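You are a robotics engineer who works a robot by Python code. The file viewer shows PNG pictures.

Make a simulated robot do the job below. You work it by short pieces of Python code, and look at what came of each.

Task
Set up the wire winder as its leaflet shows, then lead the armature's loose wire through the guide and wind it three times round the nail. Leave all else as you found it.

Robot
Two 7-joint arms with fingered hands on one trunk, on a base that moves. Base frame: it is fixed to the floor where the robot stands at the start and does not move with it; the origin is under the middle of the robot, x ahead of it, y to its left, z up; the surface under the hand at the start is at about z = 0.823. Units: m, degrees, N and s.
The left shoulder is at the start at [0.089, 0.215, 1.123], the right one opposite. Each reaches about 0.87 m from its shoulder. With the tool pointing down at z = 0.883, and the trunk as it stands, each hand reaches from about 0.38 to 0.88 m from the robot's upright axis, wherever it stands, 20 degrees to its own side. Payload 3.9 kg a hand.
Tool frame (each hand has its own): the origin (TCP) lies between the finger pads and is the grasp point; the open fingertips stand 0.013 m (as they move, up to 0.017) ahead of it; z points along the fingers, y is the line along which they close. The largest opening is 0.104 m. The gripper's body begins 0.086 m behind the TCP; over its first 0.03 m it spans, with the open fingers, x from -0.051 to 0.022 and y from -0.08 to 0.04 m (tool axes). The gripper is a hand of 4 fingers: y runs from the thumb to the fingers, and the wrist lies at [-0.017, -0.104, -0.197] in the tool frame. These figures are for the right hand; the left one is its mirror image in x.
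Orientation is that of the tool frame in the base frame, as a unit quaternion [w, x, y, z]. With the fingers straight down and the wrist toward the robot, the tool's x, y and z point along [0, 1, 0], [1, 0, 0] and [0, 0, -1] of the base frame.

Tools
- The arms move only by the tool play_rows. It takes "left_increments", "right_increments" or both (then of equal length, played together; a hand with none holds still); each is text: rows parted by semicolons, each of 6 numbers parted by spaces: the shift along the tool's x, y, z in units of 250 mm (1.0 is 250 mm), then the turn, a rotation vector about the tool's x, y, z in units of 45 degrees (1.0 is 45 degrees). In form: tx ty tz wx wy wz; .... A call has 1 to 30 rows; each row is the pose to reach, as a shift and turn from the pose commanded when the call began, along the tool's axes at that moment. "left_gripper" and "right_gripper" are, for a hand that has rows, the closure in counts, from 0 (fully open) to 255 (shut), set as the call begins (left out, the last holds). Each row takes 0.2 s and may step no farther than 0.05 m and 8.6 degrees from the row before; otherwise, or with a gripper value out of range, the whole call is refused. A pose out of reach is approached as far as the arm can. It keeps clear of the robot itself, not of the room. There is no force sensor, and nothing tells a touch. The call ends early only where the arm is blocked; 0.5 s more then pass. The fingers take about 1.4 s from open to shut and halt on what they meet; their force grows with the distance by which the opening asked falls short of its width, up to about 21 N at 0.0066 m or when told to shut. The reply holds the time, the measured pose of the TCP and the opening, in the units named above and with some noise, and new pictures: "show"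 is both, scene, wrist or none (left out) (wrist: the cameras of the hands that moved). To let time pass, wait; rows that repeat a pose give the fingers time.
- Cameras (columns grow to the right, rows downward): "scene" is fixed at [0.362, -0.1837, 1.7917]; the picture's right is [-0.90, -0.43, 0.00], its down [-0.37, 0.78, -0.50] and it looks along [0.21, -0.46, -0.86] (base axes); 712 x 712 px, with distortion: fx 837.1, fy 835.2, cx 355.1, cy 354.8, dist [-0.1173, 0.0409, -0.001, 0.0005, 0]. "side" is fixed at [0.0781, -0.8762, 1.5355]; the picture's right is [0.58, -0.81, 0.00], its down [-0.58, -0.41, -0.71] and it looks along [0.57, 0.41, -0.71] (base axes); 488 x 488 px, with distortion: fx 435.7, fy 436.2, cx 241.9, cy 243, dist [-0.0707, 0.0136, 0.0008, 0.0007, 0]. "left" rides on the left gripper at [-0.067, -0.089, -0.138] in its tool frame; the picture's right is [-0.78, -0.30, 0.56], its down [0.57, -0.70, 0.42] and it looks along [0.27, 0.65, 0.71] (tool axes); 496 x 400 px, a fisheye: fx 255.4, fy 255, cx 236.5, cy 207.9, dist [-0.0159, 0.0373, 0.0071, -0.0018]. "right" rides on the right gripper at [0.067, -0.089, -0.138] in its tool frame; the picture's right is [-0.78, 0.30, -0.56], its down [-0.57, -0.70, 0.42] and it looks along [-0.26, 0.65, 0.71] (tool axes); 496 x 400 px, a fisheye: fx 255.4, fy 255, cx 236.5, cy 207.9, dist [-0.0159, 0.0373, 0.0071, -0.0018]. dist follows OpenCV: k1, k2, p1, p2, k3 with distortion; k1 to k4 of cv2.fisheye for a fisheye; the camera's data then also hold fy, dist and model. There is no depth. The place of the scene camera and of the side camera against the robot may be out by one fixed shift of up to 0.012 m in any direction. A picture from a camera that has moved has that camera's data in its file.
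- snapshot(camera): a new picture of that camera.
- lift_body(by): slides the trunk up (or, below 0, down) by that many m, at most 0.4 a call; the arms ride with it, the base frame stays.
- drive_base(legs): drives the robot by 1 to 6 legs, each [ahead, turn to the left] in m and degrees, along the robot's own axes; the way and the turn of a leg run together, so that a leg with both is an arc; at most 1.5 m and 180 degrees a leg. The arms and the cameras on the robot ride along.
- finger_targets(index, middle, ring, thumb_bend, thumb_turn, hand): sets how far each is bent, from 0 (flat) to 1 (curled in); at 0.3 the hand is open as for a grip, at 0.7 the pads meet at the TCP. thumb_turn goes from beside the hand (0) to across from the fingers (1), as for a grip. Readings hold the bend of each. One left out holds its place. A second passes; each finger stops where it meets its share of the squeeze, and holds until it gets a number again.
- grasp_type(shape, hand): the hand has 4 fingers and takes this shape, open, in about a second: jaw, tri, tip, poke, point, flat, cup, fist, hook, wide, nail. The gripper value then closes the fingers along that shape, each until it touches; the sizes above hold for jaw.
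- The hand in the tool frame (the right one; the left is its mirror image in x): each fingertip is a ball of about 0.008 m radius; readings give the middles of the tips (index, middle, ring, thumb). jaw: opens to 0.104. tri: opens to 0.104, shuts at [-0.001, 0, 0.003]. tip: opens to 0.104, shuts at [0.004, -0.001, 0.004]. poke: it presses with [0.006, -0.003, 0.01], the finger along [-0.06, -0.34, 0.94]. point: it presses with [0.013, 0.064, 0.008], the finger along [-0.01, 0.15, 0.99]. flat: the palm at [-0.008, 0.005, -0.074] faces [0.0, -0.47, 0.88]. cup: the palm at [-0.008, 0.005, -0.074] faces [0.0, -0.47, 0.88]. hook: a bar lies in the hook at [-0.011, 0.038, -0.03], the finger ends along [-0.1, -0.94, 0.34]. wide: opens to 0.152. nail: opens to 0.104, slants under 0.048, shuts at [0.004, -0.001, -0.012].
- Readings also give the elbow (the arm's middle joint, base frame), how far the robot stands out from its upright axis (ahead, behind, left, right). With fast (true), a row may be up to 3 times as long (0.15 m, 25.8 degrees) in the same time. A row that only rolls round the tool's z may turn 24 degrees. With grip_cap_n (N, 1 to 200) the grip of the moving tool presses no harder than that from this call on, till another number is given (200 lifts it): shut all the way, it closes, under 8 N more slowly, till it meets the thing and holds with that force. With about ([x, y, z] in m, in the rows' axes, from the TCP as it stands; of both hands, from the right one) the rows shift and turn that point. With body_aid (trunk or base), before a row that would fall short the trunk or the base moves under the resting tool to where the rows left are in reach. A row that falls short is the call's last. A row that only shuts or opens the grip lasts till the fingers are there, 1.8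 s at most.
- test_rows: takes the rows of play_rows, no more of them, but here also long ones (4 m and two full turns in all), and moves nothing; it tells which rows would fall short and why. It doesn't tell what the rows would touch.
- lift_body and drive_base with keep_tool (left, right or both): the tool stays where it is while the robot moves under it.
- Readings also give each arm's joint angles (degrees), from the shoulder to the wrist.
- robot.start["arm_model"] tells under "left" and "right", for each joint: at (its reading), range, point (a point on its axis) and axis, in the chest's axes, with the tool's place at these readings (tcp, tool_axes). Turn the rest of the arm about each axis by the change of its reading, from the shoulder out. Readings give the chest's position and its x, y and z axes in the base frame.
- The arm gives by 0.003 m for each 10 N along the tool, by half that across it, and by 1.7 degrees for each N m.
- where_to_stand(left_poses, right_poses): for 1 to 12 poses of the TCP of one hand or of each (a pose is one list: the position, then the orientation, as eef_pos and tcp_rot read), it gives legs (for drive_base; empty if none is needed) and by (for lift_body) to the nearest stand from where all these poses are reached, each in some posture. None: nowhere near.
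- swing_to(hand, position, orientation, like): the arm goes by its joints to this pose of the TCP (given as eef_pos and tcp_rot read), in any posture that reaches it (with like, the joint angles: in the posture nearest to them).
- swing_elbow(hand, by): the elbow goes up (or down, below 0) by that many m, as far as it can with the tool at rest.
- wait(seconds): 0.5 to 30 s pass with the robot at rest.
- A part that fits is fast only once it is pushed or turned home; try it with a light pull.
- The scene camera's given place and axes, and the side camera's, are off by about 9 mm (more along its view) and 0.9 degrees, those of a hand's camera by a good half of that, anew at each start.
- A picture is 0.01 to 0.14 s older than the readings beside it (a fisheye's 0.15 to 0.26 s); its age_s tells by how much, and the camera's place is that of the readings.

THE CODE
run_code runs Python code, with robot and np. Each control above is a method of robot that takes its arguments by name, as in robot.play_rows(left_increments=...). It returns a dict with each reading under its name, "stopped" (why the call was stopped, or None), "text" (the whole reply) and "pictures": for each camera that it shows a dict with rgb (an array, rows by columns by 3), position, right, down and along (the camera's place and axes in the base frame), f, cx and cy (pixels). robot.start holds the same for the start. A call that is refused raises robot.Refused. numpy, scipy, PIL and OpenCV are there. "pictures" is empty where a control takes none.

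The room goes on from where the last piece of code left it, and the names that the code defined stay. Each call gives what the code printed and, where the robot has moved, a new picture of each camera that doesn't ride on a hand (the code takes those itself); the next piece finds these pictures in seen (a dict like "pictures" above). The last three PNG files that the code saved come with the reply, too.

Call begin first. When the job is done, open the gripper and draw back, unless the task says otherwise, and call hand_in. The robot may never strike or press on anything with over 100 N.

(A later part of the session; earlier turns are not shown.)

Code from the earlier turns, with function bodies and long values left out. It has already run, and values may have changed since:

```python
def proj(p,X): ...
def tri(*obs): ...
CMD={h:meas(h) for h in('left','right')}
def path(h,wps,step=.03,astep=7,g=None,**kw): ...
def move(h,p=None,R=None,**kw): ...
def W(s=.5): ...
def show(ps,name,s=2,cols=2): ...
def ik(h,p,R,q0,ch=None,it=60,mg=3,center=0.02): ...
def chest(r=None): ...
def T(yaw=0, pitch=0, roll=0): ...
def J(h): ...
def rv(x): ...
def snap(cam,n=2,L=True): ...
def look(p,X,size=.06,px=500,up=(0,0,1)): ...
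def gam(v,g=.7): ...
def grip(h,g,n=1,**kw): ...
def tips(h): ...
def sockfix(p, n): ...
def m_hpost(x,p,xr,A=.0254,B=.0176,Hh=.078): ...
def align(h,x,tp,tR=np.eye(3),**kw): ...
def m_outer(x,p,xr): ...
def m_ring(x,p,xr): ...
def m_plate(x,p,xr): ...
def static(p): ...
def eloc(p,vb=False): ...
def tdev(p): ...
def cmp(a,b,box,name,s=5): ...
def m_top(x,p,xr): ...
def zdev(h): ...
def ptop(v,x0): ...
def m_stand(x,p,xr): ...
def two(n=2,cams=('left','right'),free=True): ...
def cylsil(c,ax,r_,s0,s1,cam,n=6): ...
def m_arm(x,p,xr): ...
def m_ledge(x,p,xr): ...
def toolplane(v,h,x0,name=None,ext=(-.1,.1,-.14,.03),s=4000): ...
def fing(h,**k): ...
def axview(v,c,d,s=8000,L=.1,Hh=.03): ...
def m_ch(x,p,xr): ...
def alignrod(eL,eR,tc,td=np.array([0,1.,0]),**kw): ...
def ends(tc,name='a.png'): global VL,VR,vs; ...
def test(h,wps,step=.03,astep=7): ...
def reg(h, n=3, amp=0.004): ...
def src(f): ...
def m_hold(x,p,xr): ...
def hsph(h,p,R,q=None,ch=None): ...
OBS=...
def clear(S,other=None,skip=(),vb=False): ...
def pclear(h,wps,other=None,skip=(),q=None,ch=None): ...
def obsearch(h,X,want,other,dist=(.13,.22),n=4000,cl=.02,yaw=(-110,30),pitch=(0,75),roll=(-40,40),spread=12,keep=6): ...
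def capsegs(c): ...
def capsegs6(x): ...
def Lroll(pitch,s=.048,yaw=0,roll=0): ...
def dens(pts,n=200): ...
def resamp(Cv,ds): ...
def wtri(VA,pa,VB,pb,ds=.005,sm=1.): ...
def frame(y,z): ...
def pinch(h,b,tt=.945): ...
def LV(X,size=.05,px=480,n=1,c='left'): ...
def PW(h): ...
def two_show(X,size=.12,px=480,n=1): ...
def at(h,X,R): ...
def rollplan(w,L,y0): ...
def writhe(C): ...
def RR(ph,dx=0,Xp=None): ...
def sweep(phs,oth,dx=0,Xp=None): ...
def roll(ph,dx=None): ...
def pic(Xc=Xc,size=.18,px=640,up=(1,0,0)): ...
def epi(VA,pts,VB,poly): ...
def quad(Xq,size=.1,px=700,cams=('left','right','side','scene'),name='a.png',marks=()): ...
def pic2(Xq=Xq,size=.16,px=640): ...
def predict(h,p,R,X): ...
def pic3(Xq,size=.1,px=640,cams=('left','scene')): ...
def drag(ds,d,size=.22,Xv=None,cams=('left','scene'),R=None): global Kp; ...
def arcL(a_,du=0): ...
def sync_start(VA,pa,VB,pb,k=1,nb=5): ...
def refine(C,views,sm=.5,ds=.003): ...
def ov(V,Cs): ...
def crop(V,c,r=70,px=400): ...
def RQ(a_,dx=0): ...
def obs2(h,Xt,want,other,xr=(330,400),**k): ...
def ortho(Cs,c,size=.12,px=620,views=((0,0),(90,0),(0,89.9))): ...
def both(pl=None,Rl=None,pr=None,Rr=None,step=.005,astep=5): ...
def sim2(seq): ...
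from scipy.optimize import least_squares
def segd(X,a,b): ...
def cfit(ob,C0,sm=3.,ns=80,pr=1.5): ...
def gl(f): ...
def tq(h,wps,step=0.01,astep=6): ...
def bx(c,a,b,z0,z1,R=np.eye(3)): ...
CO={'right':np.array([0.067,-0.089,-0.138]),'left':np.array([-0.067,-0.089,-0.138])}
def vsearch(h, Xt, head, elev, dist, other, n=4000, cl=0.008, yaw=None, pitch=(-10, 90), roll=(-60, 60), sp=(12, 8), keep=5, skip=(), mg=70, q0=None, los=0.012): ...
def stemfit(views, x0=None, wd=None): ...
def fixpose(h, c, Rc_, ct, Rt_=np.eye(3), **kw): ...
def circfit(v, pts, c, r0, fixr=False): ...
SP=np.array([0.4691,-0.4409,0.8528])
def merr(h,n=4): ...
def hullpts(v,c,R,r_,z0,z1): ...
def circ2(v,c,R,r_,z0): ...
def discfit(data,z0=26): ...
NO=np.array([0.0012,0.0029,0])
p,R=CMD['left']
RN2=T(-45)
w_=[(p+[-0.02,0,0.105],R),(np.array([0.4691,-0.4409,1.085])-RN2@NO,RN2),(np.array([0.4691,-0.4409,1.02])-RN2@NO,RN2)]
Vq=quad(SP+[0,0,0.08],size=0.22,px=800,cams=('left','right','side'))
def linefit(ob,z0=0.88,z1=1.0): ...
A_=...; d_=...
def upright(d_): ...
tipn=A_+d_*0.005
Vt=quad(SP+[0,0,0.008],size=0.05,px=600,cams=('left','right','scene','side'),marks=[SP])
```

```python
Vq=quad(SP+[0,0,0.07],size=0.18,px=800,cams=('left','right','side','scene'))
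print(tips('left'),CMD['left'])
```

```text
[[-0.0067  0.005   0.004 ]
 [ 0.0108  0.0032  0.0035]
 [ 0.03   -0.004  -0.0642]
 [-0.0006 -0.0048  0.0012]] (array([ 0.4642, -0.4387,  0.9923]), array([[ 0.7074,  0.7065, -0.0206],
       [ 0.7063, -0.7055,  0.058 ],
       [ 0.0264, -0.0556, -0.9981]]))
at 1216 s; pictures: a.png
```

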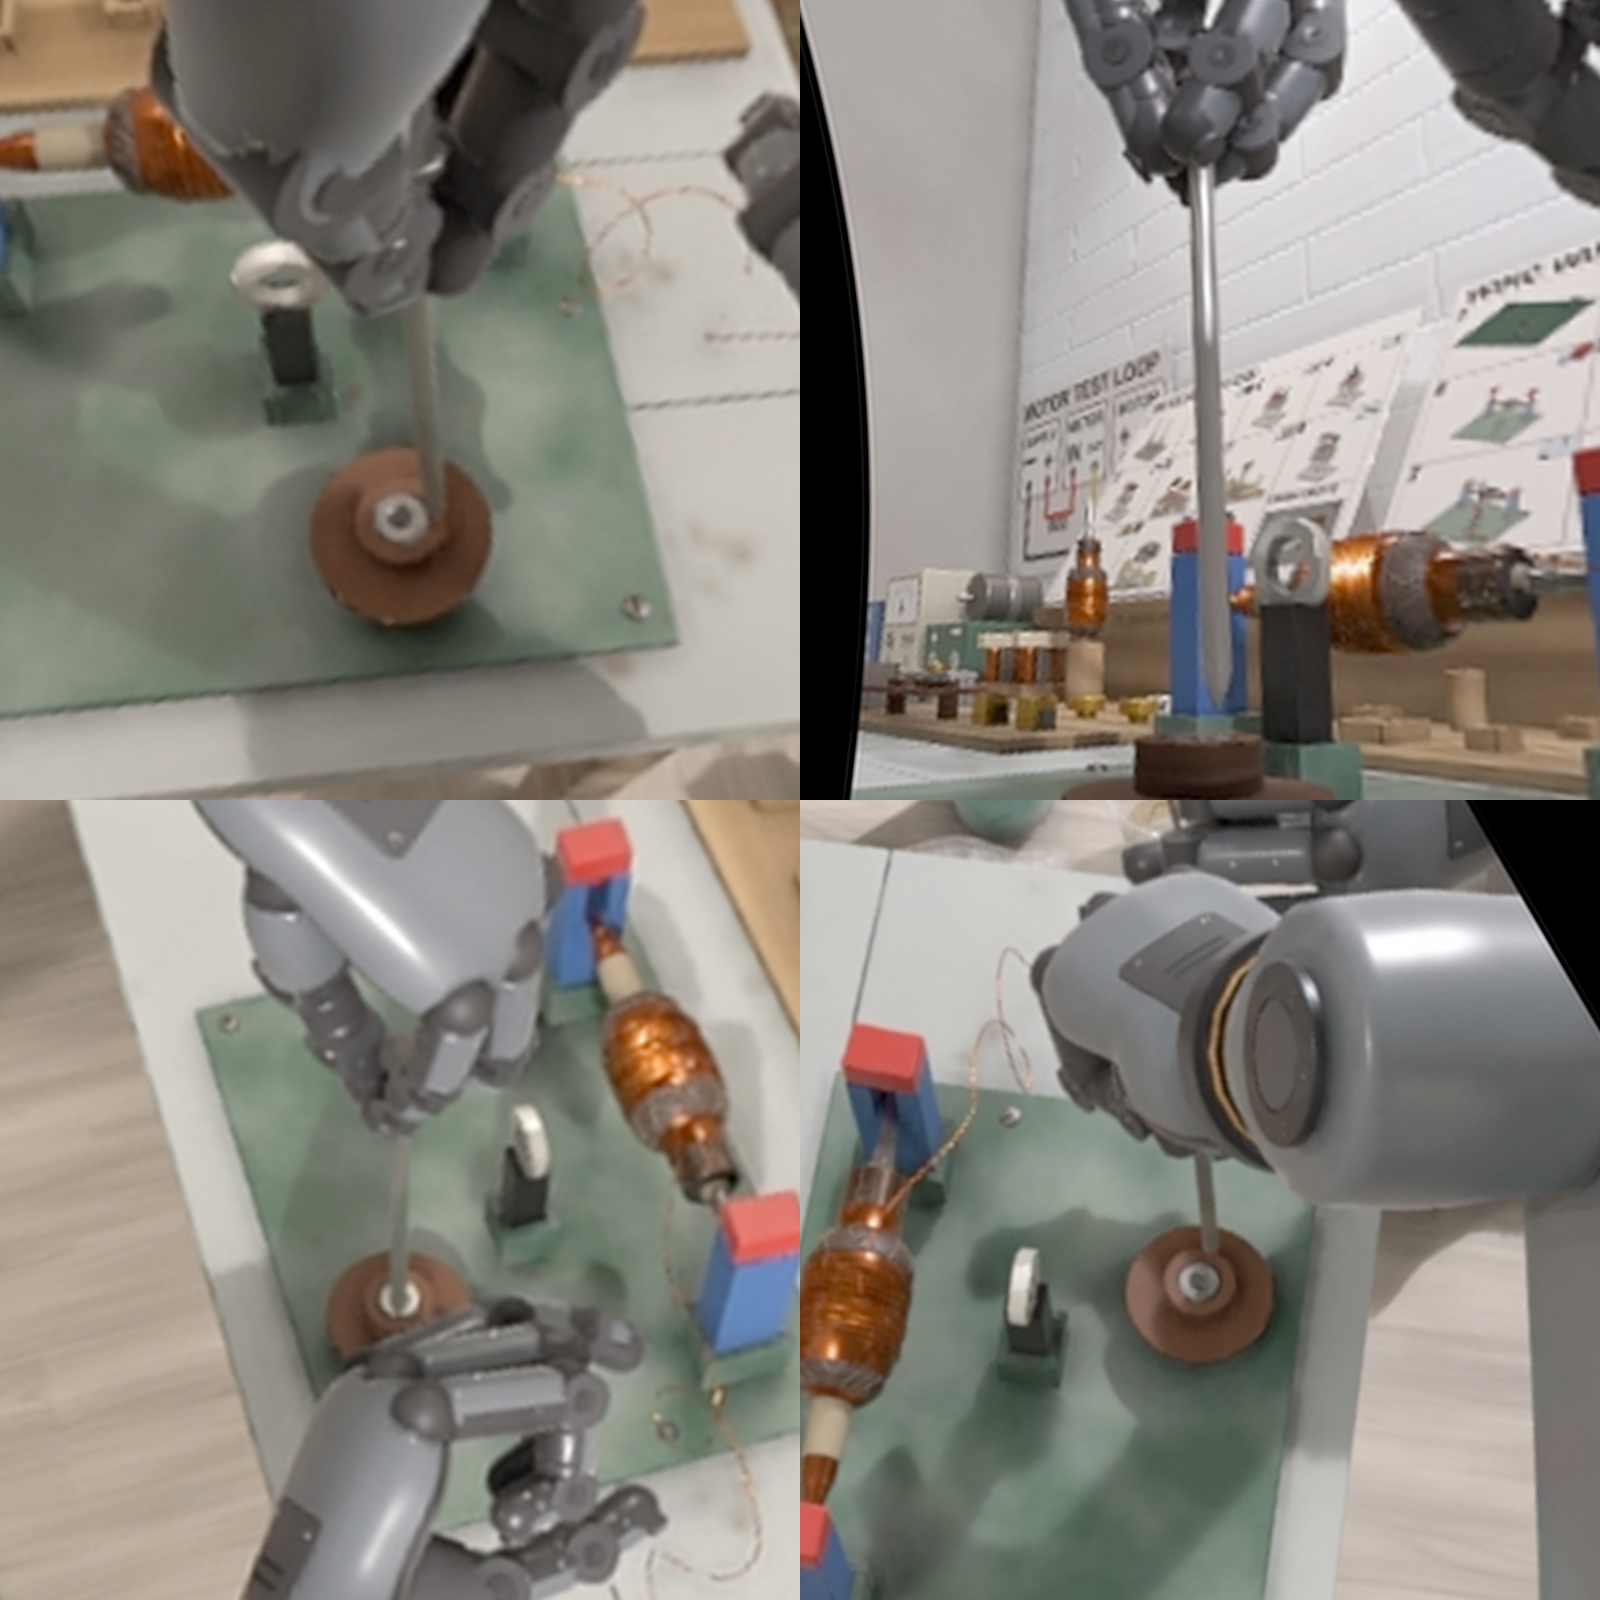

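```python
A_,d_=linefit([(Vq[0],[(419,310),(434,510)],1),(Vq[1],[(401,175),(410,430),(417,650)],1),(Vq[2],[(400,345),(399,480)],.5),(Vq[3],[(402,360),(410,440)],.5)],z0=0.858,z1=0.99)
print(tri((Vt[0],(425,350)),(Vt[1],(347,345)),(Vt[2],(333,250))))
p,R=CMD['left']
dd=np.r_[(SP-A_)[:2],0]
move('left',p+dd,R,step=0.004)
Vt=quad(SP+[0,0,0.008],size=0.05,px=600,cams=('left','right','scene','side'),marks=[SP])
```

```text
[ 0.7  0.3 -1.  -0.2 -0.3  1.   0.1 -2.3 -0.4]
[ 0.4661 -0.4503  0.858 ] [ 0.468  -0.4427  0.99  ] [0.0141 0.0577 0.9982]
(array([ 0.4656, -0.4505,  0.8571]), array([0.0008, 0.0005, 0.0008]))
at 1217 s; pictures: scene, side, a.png
```

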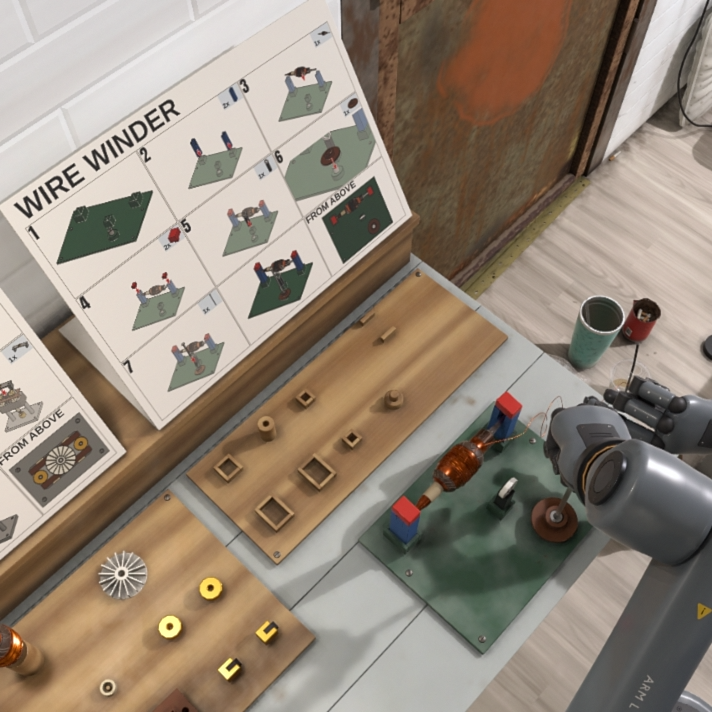

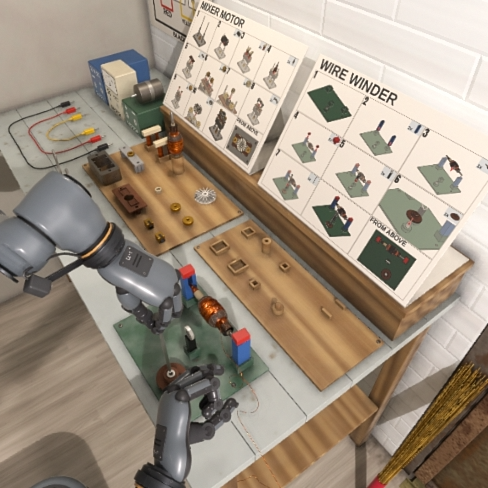

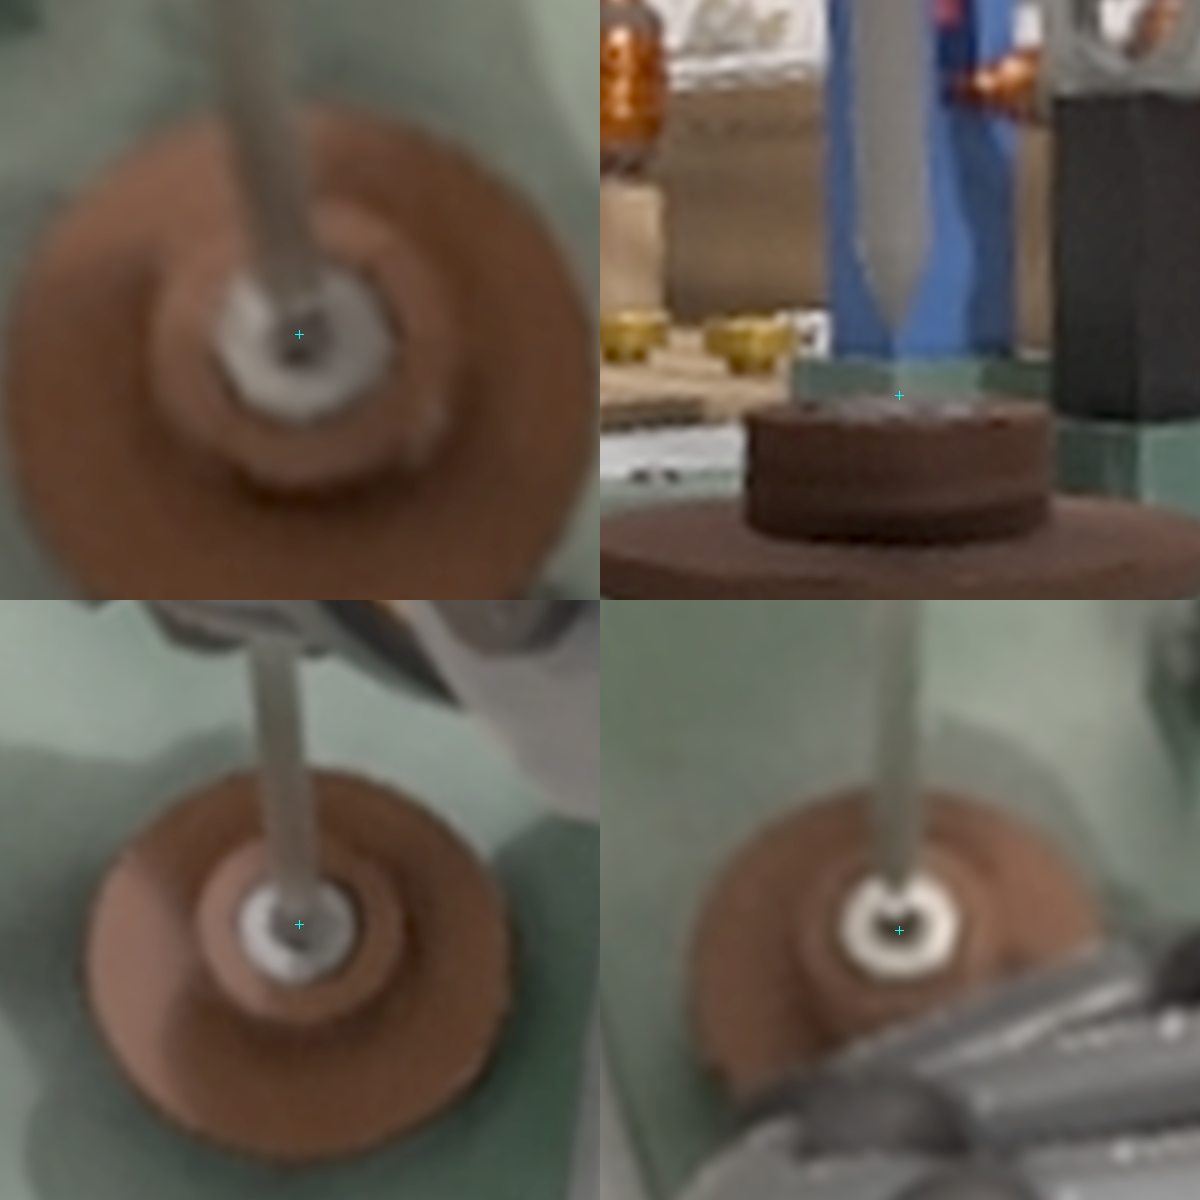

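```python
p,R=CMD['left']
sh=np.array([-0.0019,-0.0076,0])
path('left',[(p+[0,0,-0.0095],R),(p+sh+[0,0,-0.012],R),(p+sh+[0,0,-0.020],R)],step=0.002)
print(merr('left',2))
Vq=quad(SP+[0,0,0.06],size=0.16,px=700,cams=('left','right'))
```

```text
[ 1.   0.5 -0.8]
at 1221 s; pictures: scene, side, a.png
```

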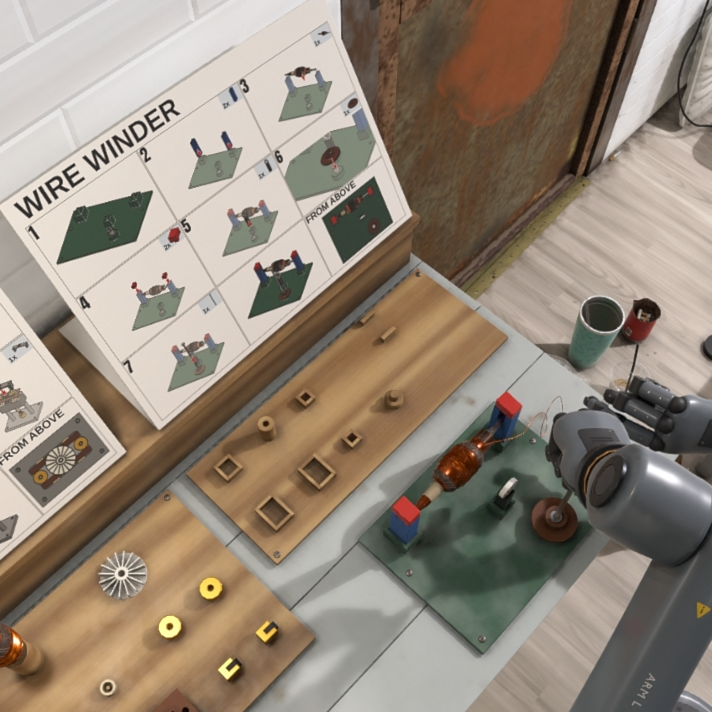

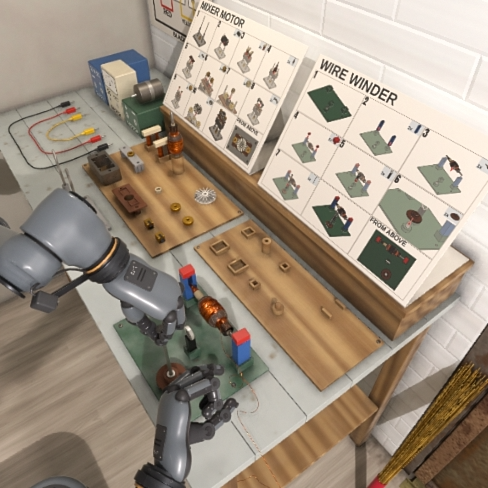

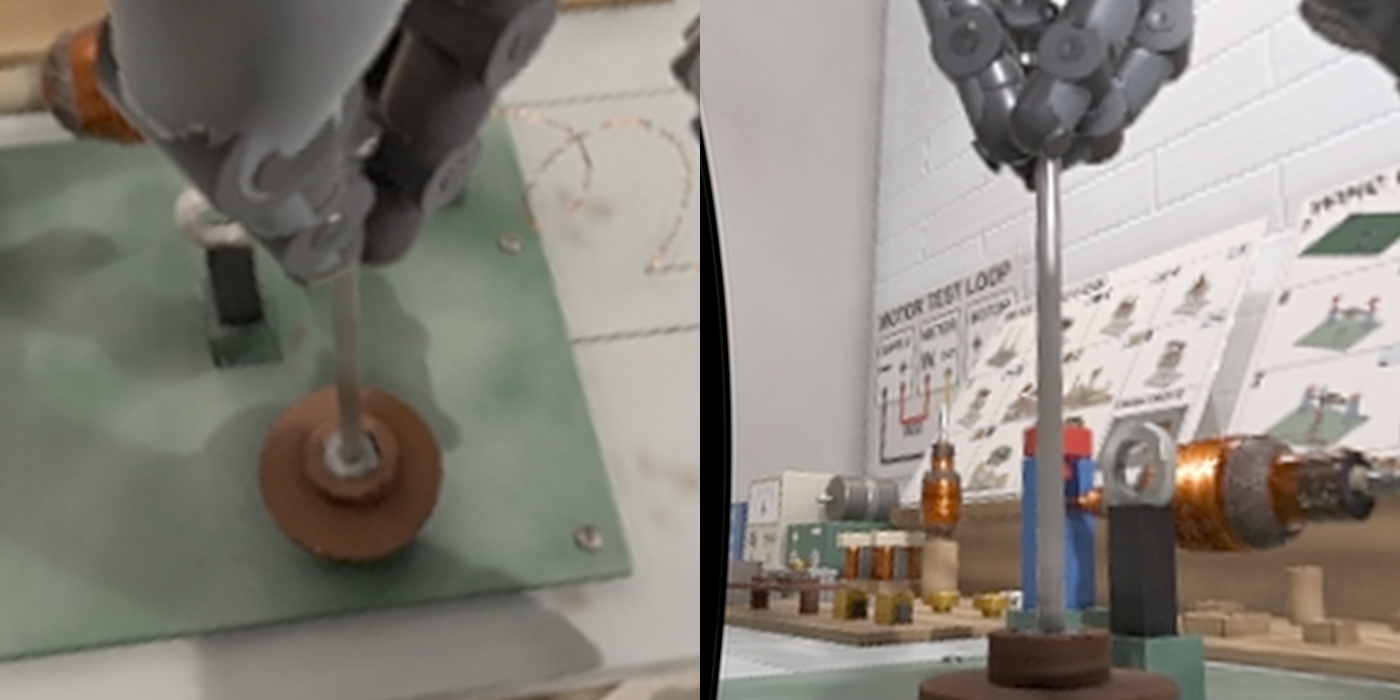

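```python
ims=[]
for dz in (0.006,0.003,0.003,0.002):
    p,R=CMD['left']
    path('left',[(p+[0,-0.0003,-dz],R)],step=0.0015)
    e=merr('left',2);print(CMD['left'][0],e)
    ims.append(gam(LV(CMD['left'][0],size=0.06,px=450,n=2,c='left'),0.7))
    if e[2]>0.8: break
show(ims,'a.png',s=1,cols=4)
```

```text
[ 0.4653 -0.4372  0.9663] [-0. -1. -2.]
[ 0.4653 -0.4375  0.9633] [ 0.8 -0.3 -2.3]
[ 0.4653 -0.4378  0.9603] [ 0.6  1.2 -1.6]
[ 0.4653 -0.4381  0.9583] [ 0.8 -1.5  0.2]
at 1229 s; pictures: scene, side, a.png
```

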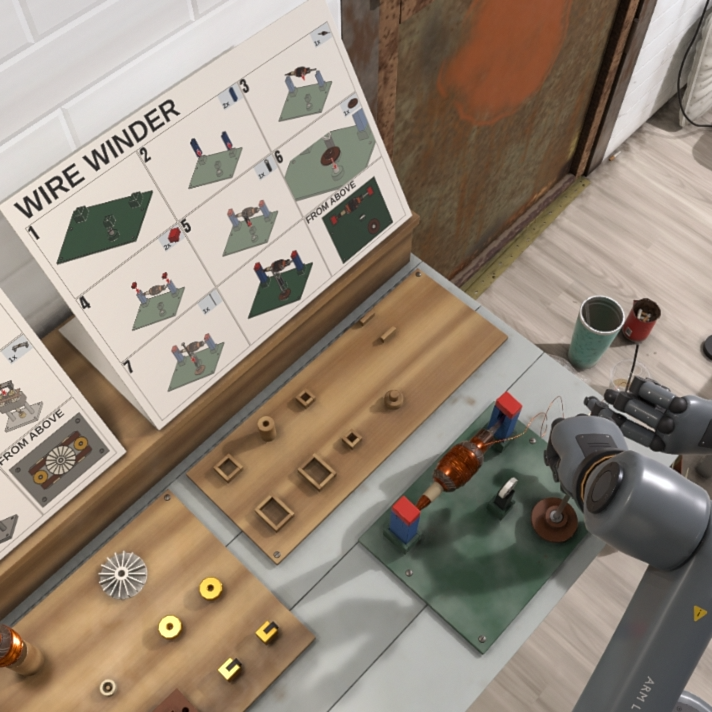

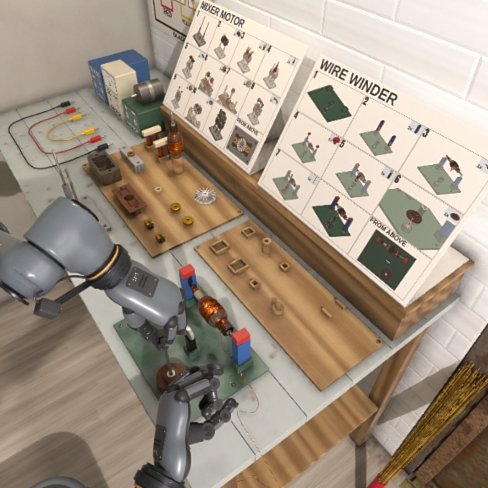

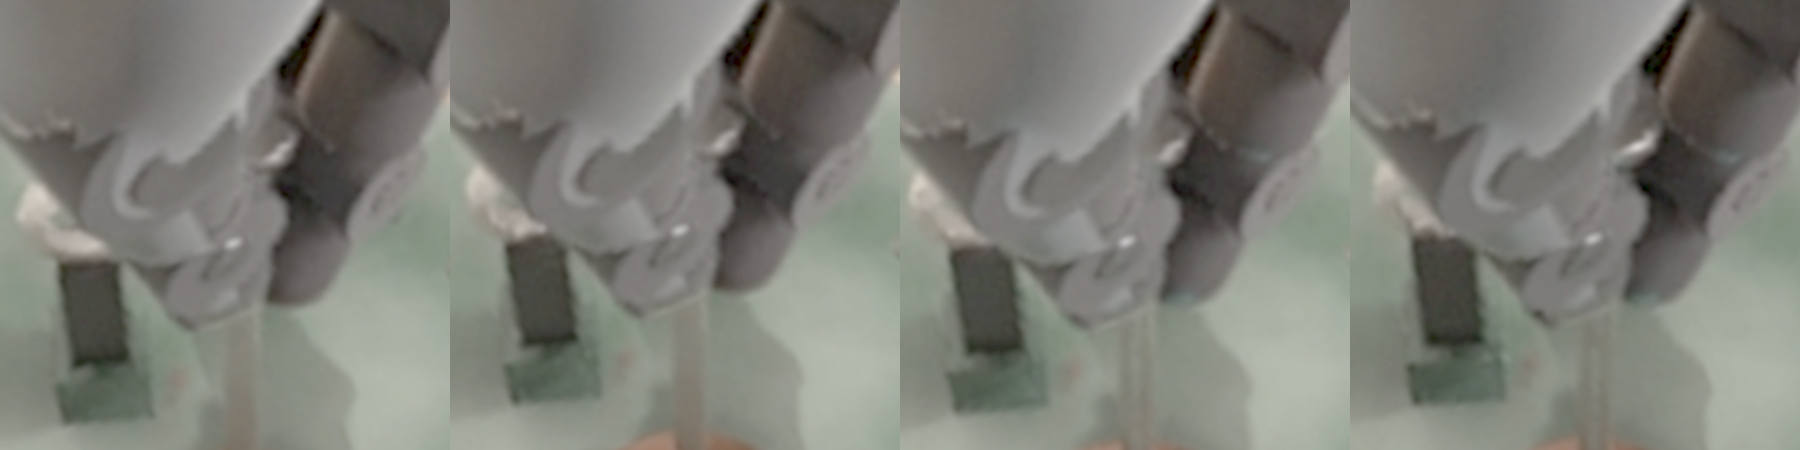

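```python
p,R=CMD['left']
move('left',p+[0,0,0.001],R)
for g_ in (240,215,178): grip('left',g_,n=3)
print(tips('left'))
Vq=quad(SP+[0,0,0.10],size=0.1,px=700,cams=('left','right'))
```

```text
[[-0.0088  0.0239  0.0038]
 [ 0.0112  0.0233  0.004 ]
 [ 0.0294 -0.0067 -0.0542]
 [ 0.0001 -0.0247  0.0017]]
at 1233 s; pictures: scene, side, a.png
```

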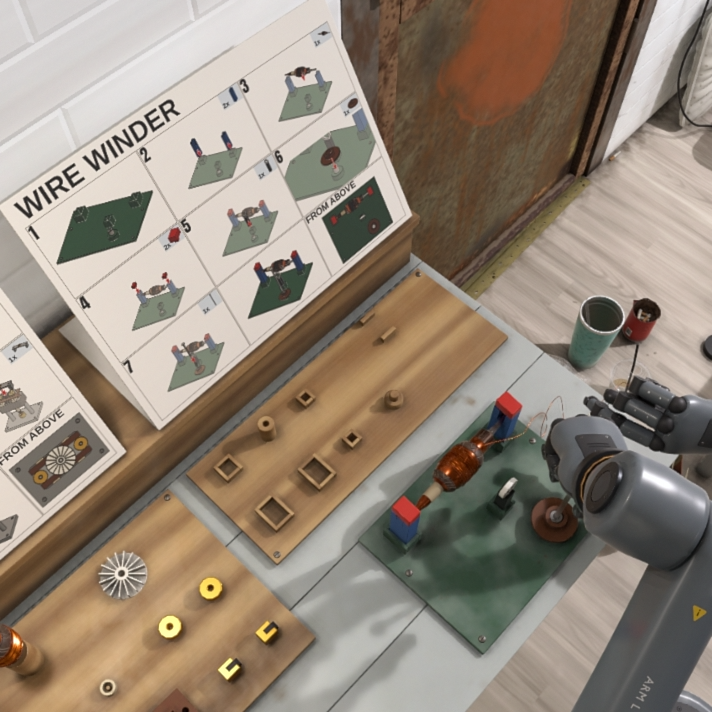

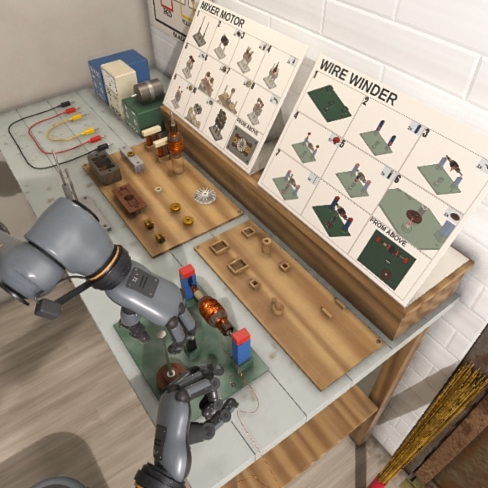

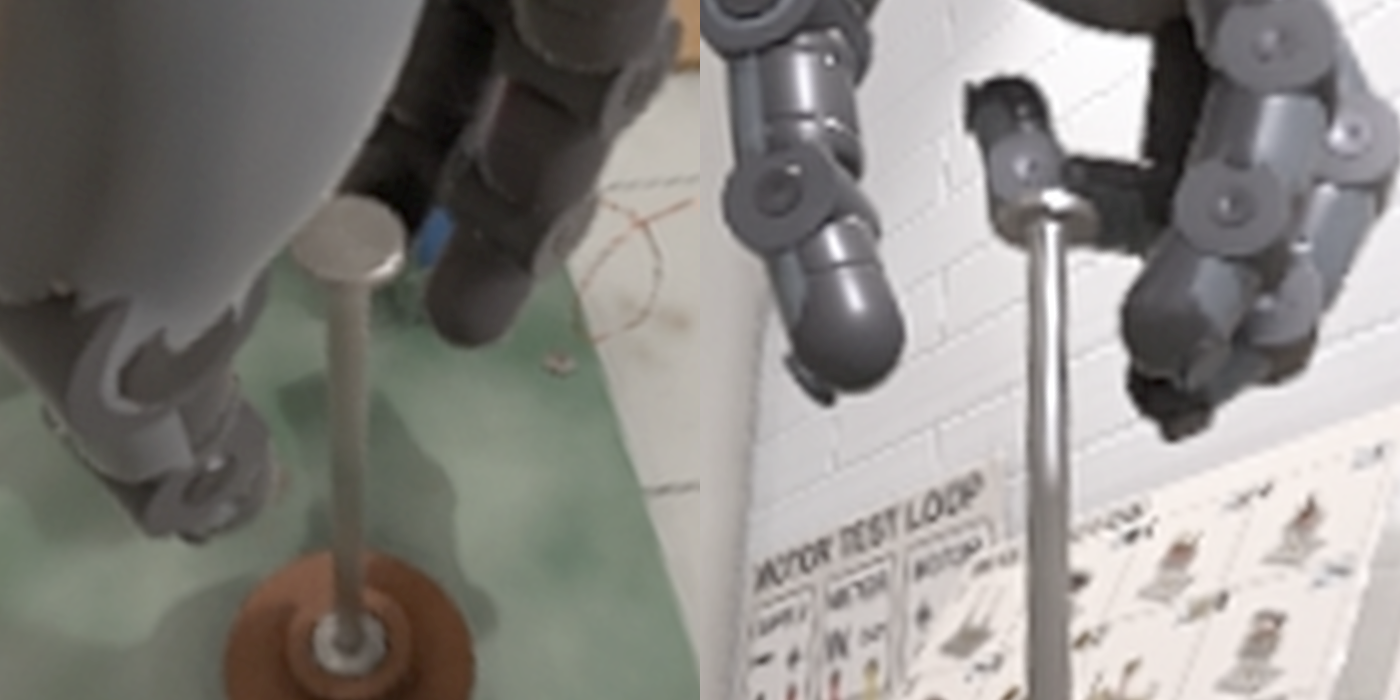

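```python
print(tri((Vq[0],(347,237)),(Vq[1],(347,203))))
p,R=CMD['left']
path('left',[(p+[0,0,0.06],R),(np.array([0.48,-0.25,1.10]),T(-45))],step=0.015)
OBS['nail']=([0.4691,-0.4409,0.83],[0.4691,-0.4409,0.972],0.008)
p,R=CMD['right']
path('right',[(p+[0.0,-0.10,0.07],R)],step=0.02)
sc=snap('scene',3)
LF=np.array([0.309+0.5765*1.0,-0.43,1.0])
show([look(sc,LF,0.42,1000),look(sc,np.array([0.53,-0.42,0.88]),0.3,1000)],'a.png',s=1,cols=2)
```

```text
(array([ 0.4688, -0.4406,  0.9769]), array([0.0001, 0.0001]))
at 1239 s; pictures: scene, side, a.png
```

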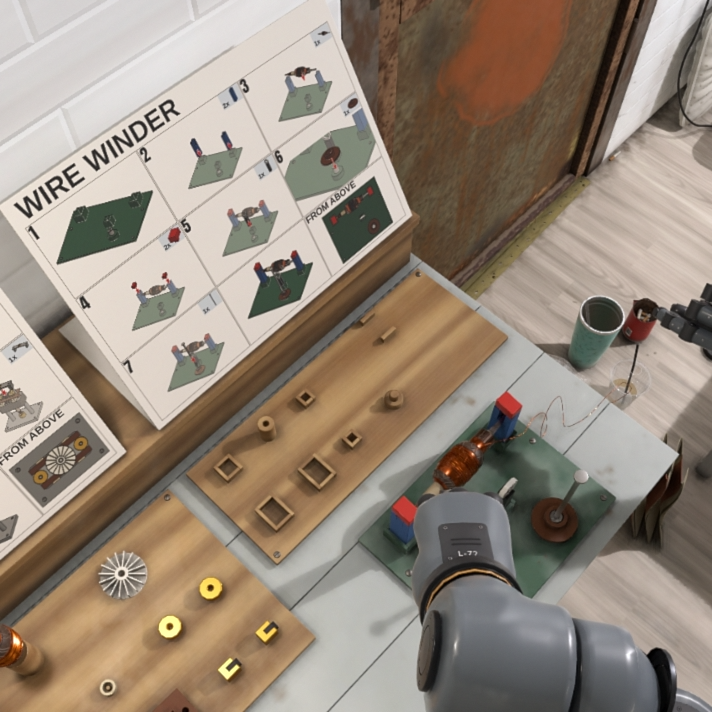

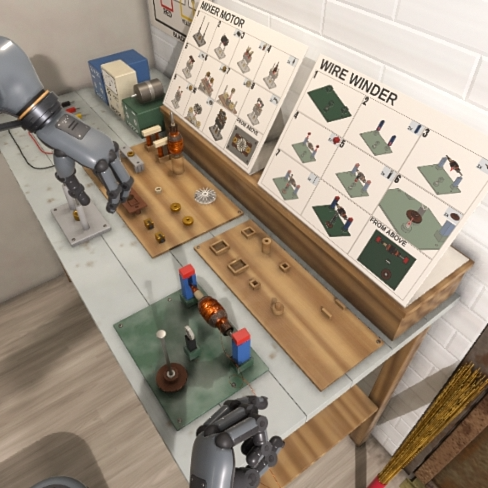

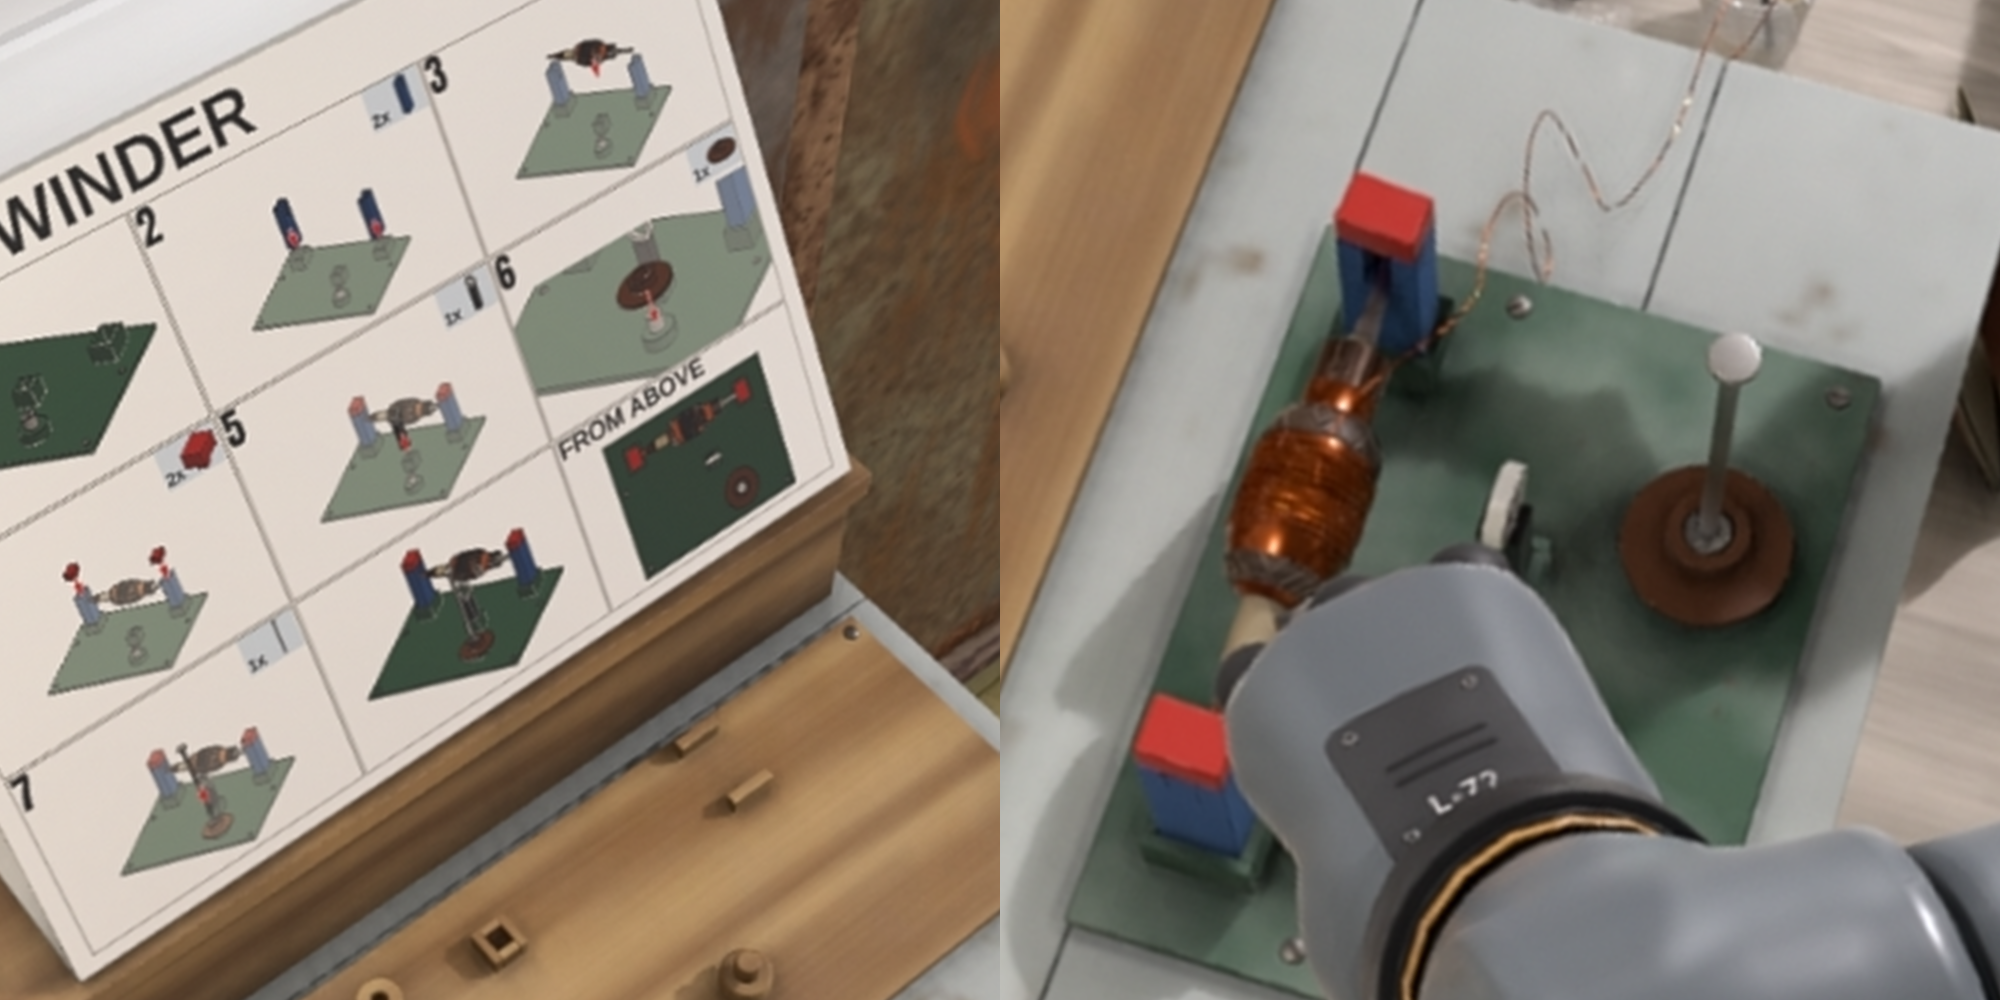

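```python
XT=np.array([0.51,-0.68,0.70])
for R,p in ((T(0,60,0),np.array([0.40,-0.76,0.76])),(T(10,45,0),np.array([0.44,-0.78,0.78])),(T(30,50,0),np.array([0.46,-0.80,0.76])),(T(50,50,0),np.array([0.52,-0.80,0.74]))):
    q,e=ik('right',p,R,[10,40,0,90,60,-30,0],it=150)
    print(np.round(q),round(e*1e3,1),predict('right',p,R,XT),p+R@CO['right'])
print(J('right'),CMD['right'][0])
```

```text
[-33.  34. -18.  98.  42.  42. -16.] 0.0 [113.8281 244.4113] [ 0.236  -0.693   0.7519]
[-29.  56. -19. 108.  66.  24. -21.] 0.0 [110.6389 237.7312] [ 0.2703 -0.7419  0.8146]
[-10.  19.  30.  81. 112. -65. -97.] 0.0 [124.0121 230.1826] [ 0.2854 -0.8234  0.7805]
[  30.   34.   42.   17.   89.  -93. -118.] 3.6 [126.2614 214.4715] [ 0.364  -0.8817  0.7605]
[-22.8, 43.3, -9.5, 124.0, 5.1, 14.5, -17.1] [ 0.5083 -0.655   1.0123]
at 1239 s; pictures: none, as the robot has not moved
```

```python
pA,RA=np.array([0.40,-0.78,0.76]),T(0,60,0)
w_=[(np.array([0.44,-0.80,1.0]),T(40,45,-30)),(np.array([0.40,-0.80,0.85]),T(10,55,0)),(pA,RA)]
print(tq('right',w_,step=0.03))
path('right',w_,step=0.03);W(0.5)
VA=LV(XT,size=0.26,px=950,n=4,c='right');print(J('right'))
pB,RB=np.array([0.52,-0.86,0.76]),T(45,50,0)
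w_=[(np.array([0.44,-0.85,0.76]),T(20,55,0)),(pB,RB)]
print(tq('right',w_,step=0.03))
path('right',w_,step=0.03);W(0.5)
VB=LV(XT,size=0.26,px=950,n=4,c='right');print(J('right'))
show([VA,VB],'a.png',s=1,cols=2)
```

```text
every row is in reach
[-32.8, 27.9, -11.9, 93.8, 28.2, 40.5, -4.7]
right hand would fall short: row 9 (row 9: the arm is stretched; short by 0.013 m and 4.0 degrees; the last pose is in reach with the trunk moved by -0.15 m; with body_aid the robot looks for a place 
NOTE right hand out of reach, approached as far as the arm can : row 7 (row 7: the arm is stretched; short by 0.014 m and 4.0 degrees)
STOPPED None
Traceback (most recent call last):
  File "code323", line 9, in <module>
    path('right',w_,step=0.03);W(0.5)
    ~~~~^^^^^^^^^^^^^^^^^^^^^^
  File "code5", line 40, in path
    return play({h:interp(*CMD[h],wps,step,astep)},grip=None if g is None else {h:g},**kw)
  File "code8", line 15, in play
    raise Short(str(r['stopped']))
Short: None
at 1245 s; pictures: scene, side
```

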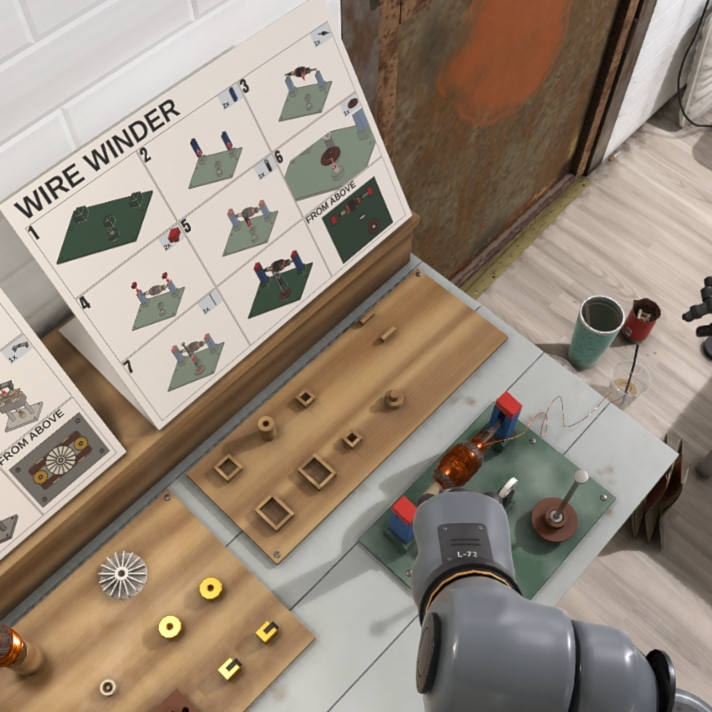

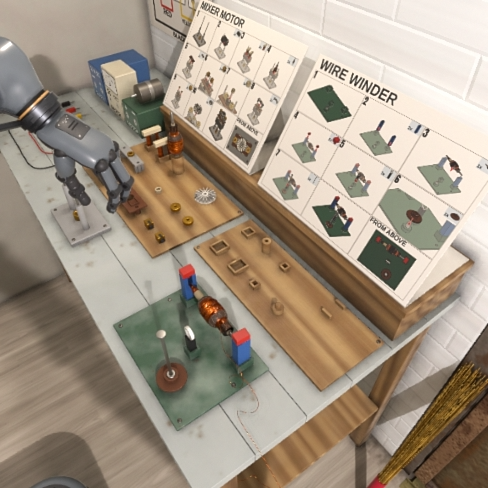

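```python
W(0.5)
VB=LV(XT,size=0.26,px=950,n=4,c='right');print(J('right'),CMD['right'][0],chest()[0])
show([VA,VB],'a.png',s=1,cols=2)
```

```text
[20.8, 44.7, -56.1, 18.1, 17.0, 83.5, 42.2] [ 0.5055 -0.8594  0.7598] [-0.0216 -0.3991  1.2089]
at 1246 s; pictures: scene, side, a.png
```

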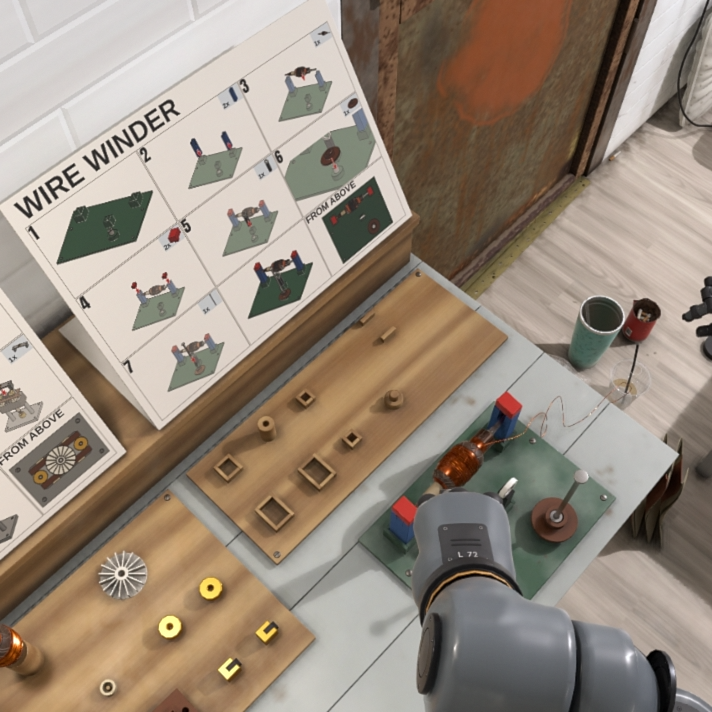

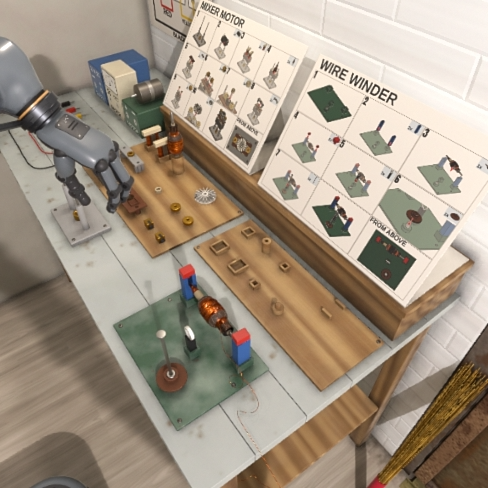

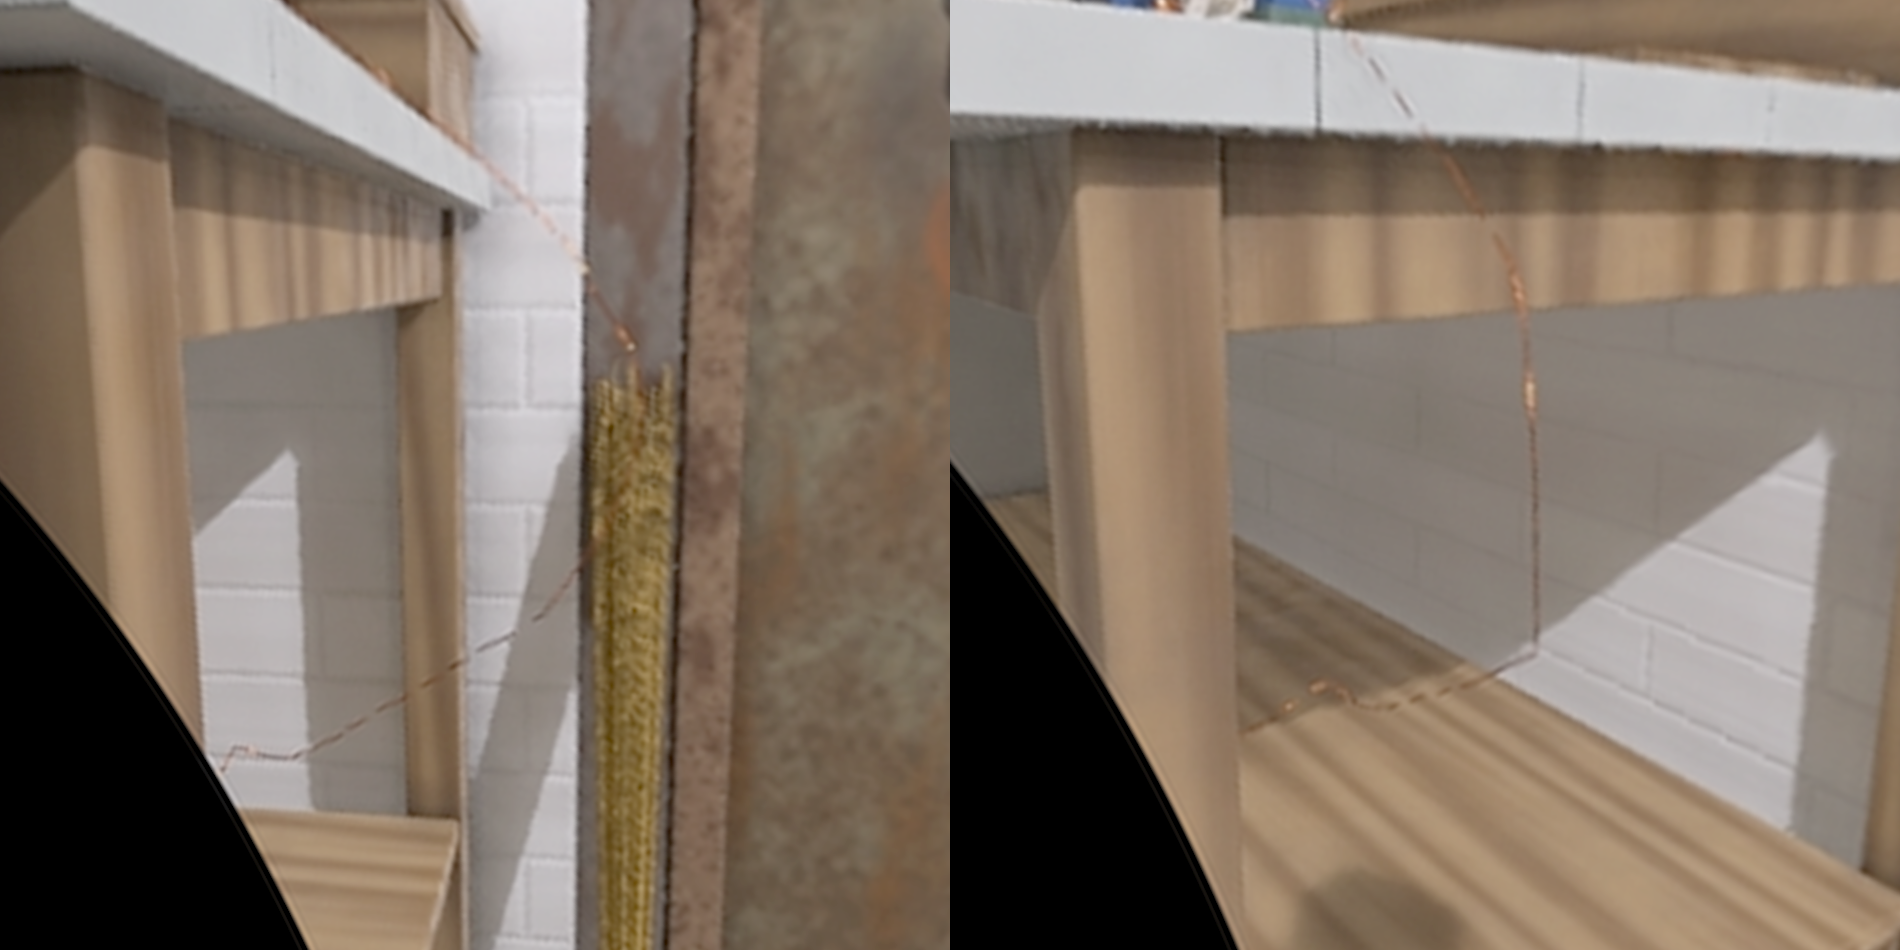

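```python
pa=[(380,78),(470,152),(530,205),(585,268),(630,345),(640,410),(622,490),(596,548),(535,618),(450,667),(370,717),(295,757),(248,750),(233,752),(222,775)]
pb=[(1355-950,42),(1400-950,103),(1450-950,165),(1495-950,235),(1518-950,290),(1530-950,395),(1535-950,520),(1535-950,652),(1470-950,685),(1385-950,710),(1355-950,702),(1338-950,686),(1315-950,686),(1290-950,706),(1248-950,731)]
r=epi(VA,pa,VB,pb)
```

```text
(380, 78) [((433, 82), [0.515, -0.6546, 0.8041])]
(470, 152) [((488, 150), [0.5159, -0.6781, 0.7855])]
(530, 205) [((527, 204), [0.516, -0.6941, 0.7718])]
(585, 268) [((562, 273), [0.5152, -0.7089, 0.7555])]
(630, 345) [((579, 361), [0.5103, -0.7211, 0.7357])]
(640, 410) [((580, 433), [0.5083, -0.7241, 0.7188])]
(622, 490) [((585, 519), [0.5142, -0.7202, 0.6958])]
(596, 548) [((595, 578), [0.5246, -0.7135, 0.6764])]
(535, 618) [((592, 641), [0.5411, -0.6953, 0.6487])]
(450, 667) [((558, 670), [0.5531, -0.6669, 0.6264])]
(370, 717) [((496, 695), [0.5485, -0.6407, 0.6095])]
(295, 757) [((446, 709), [0.5452, -0.6156, 0.5953]), ((407, 704), [0.5245, -0.6221, 0.6059]), ((351, 694), [0.498, -0.6302, 0.6197])]
(248, 750) [((485, 699), [0.5861, -0.5848, 0.5761]), ((384, 684), [0.5245, -0.607, 0.6075]), ((380, 684), [0.5226, -0.6077, 0.6085])]
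(233, 752) [((487, 698), [0.5942, -0.5758, 0.5709])]
(222, 775) [((440, 710), [0.5659, -0.5819, 0.5761]), ((411, 705), [0.5471, -0.5893, 0.5863]), ((351, 695), [0.5135, -0.6024, 0.6046])]
at 1246 s; pictures: none, as the robot has not moved
```

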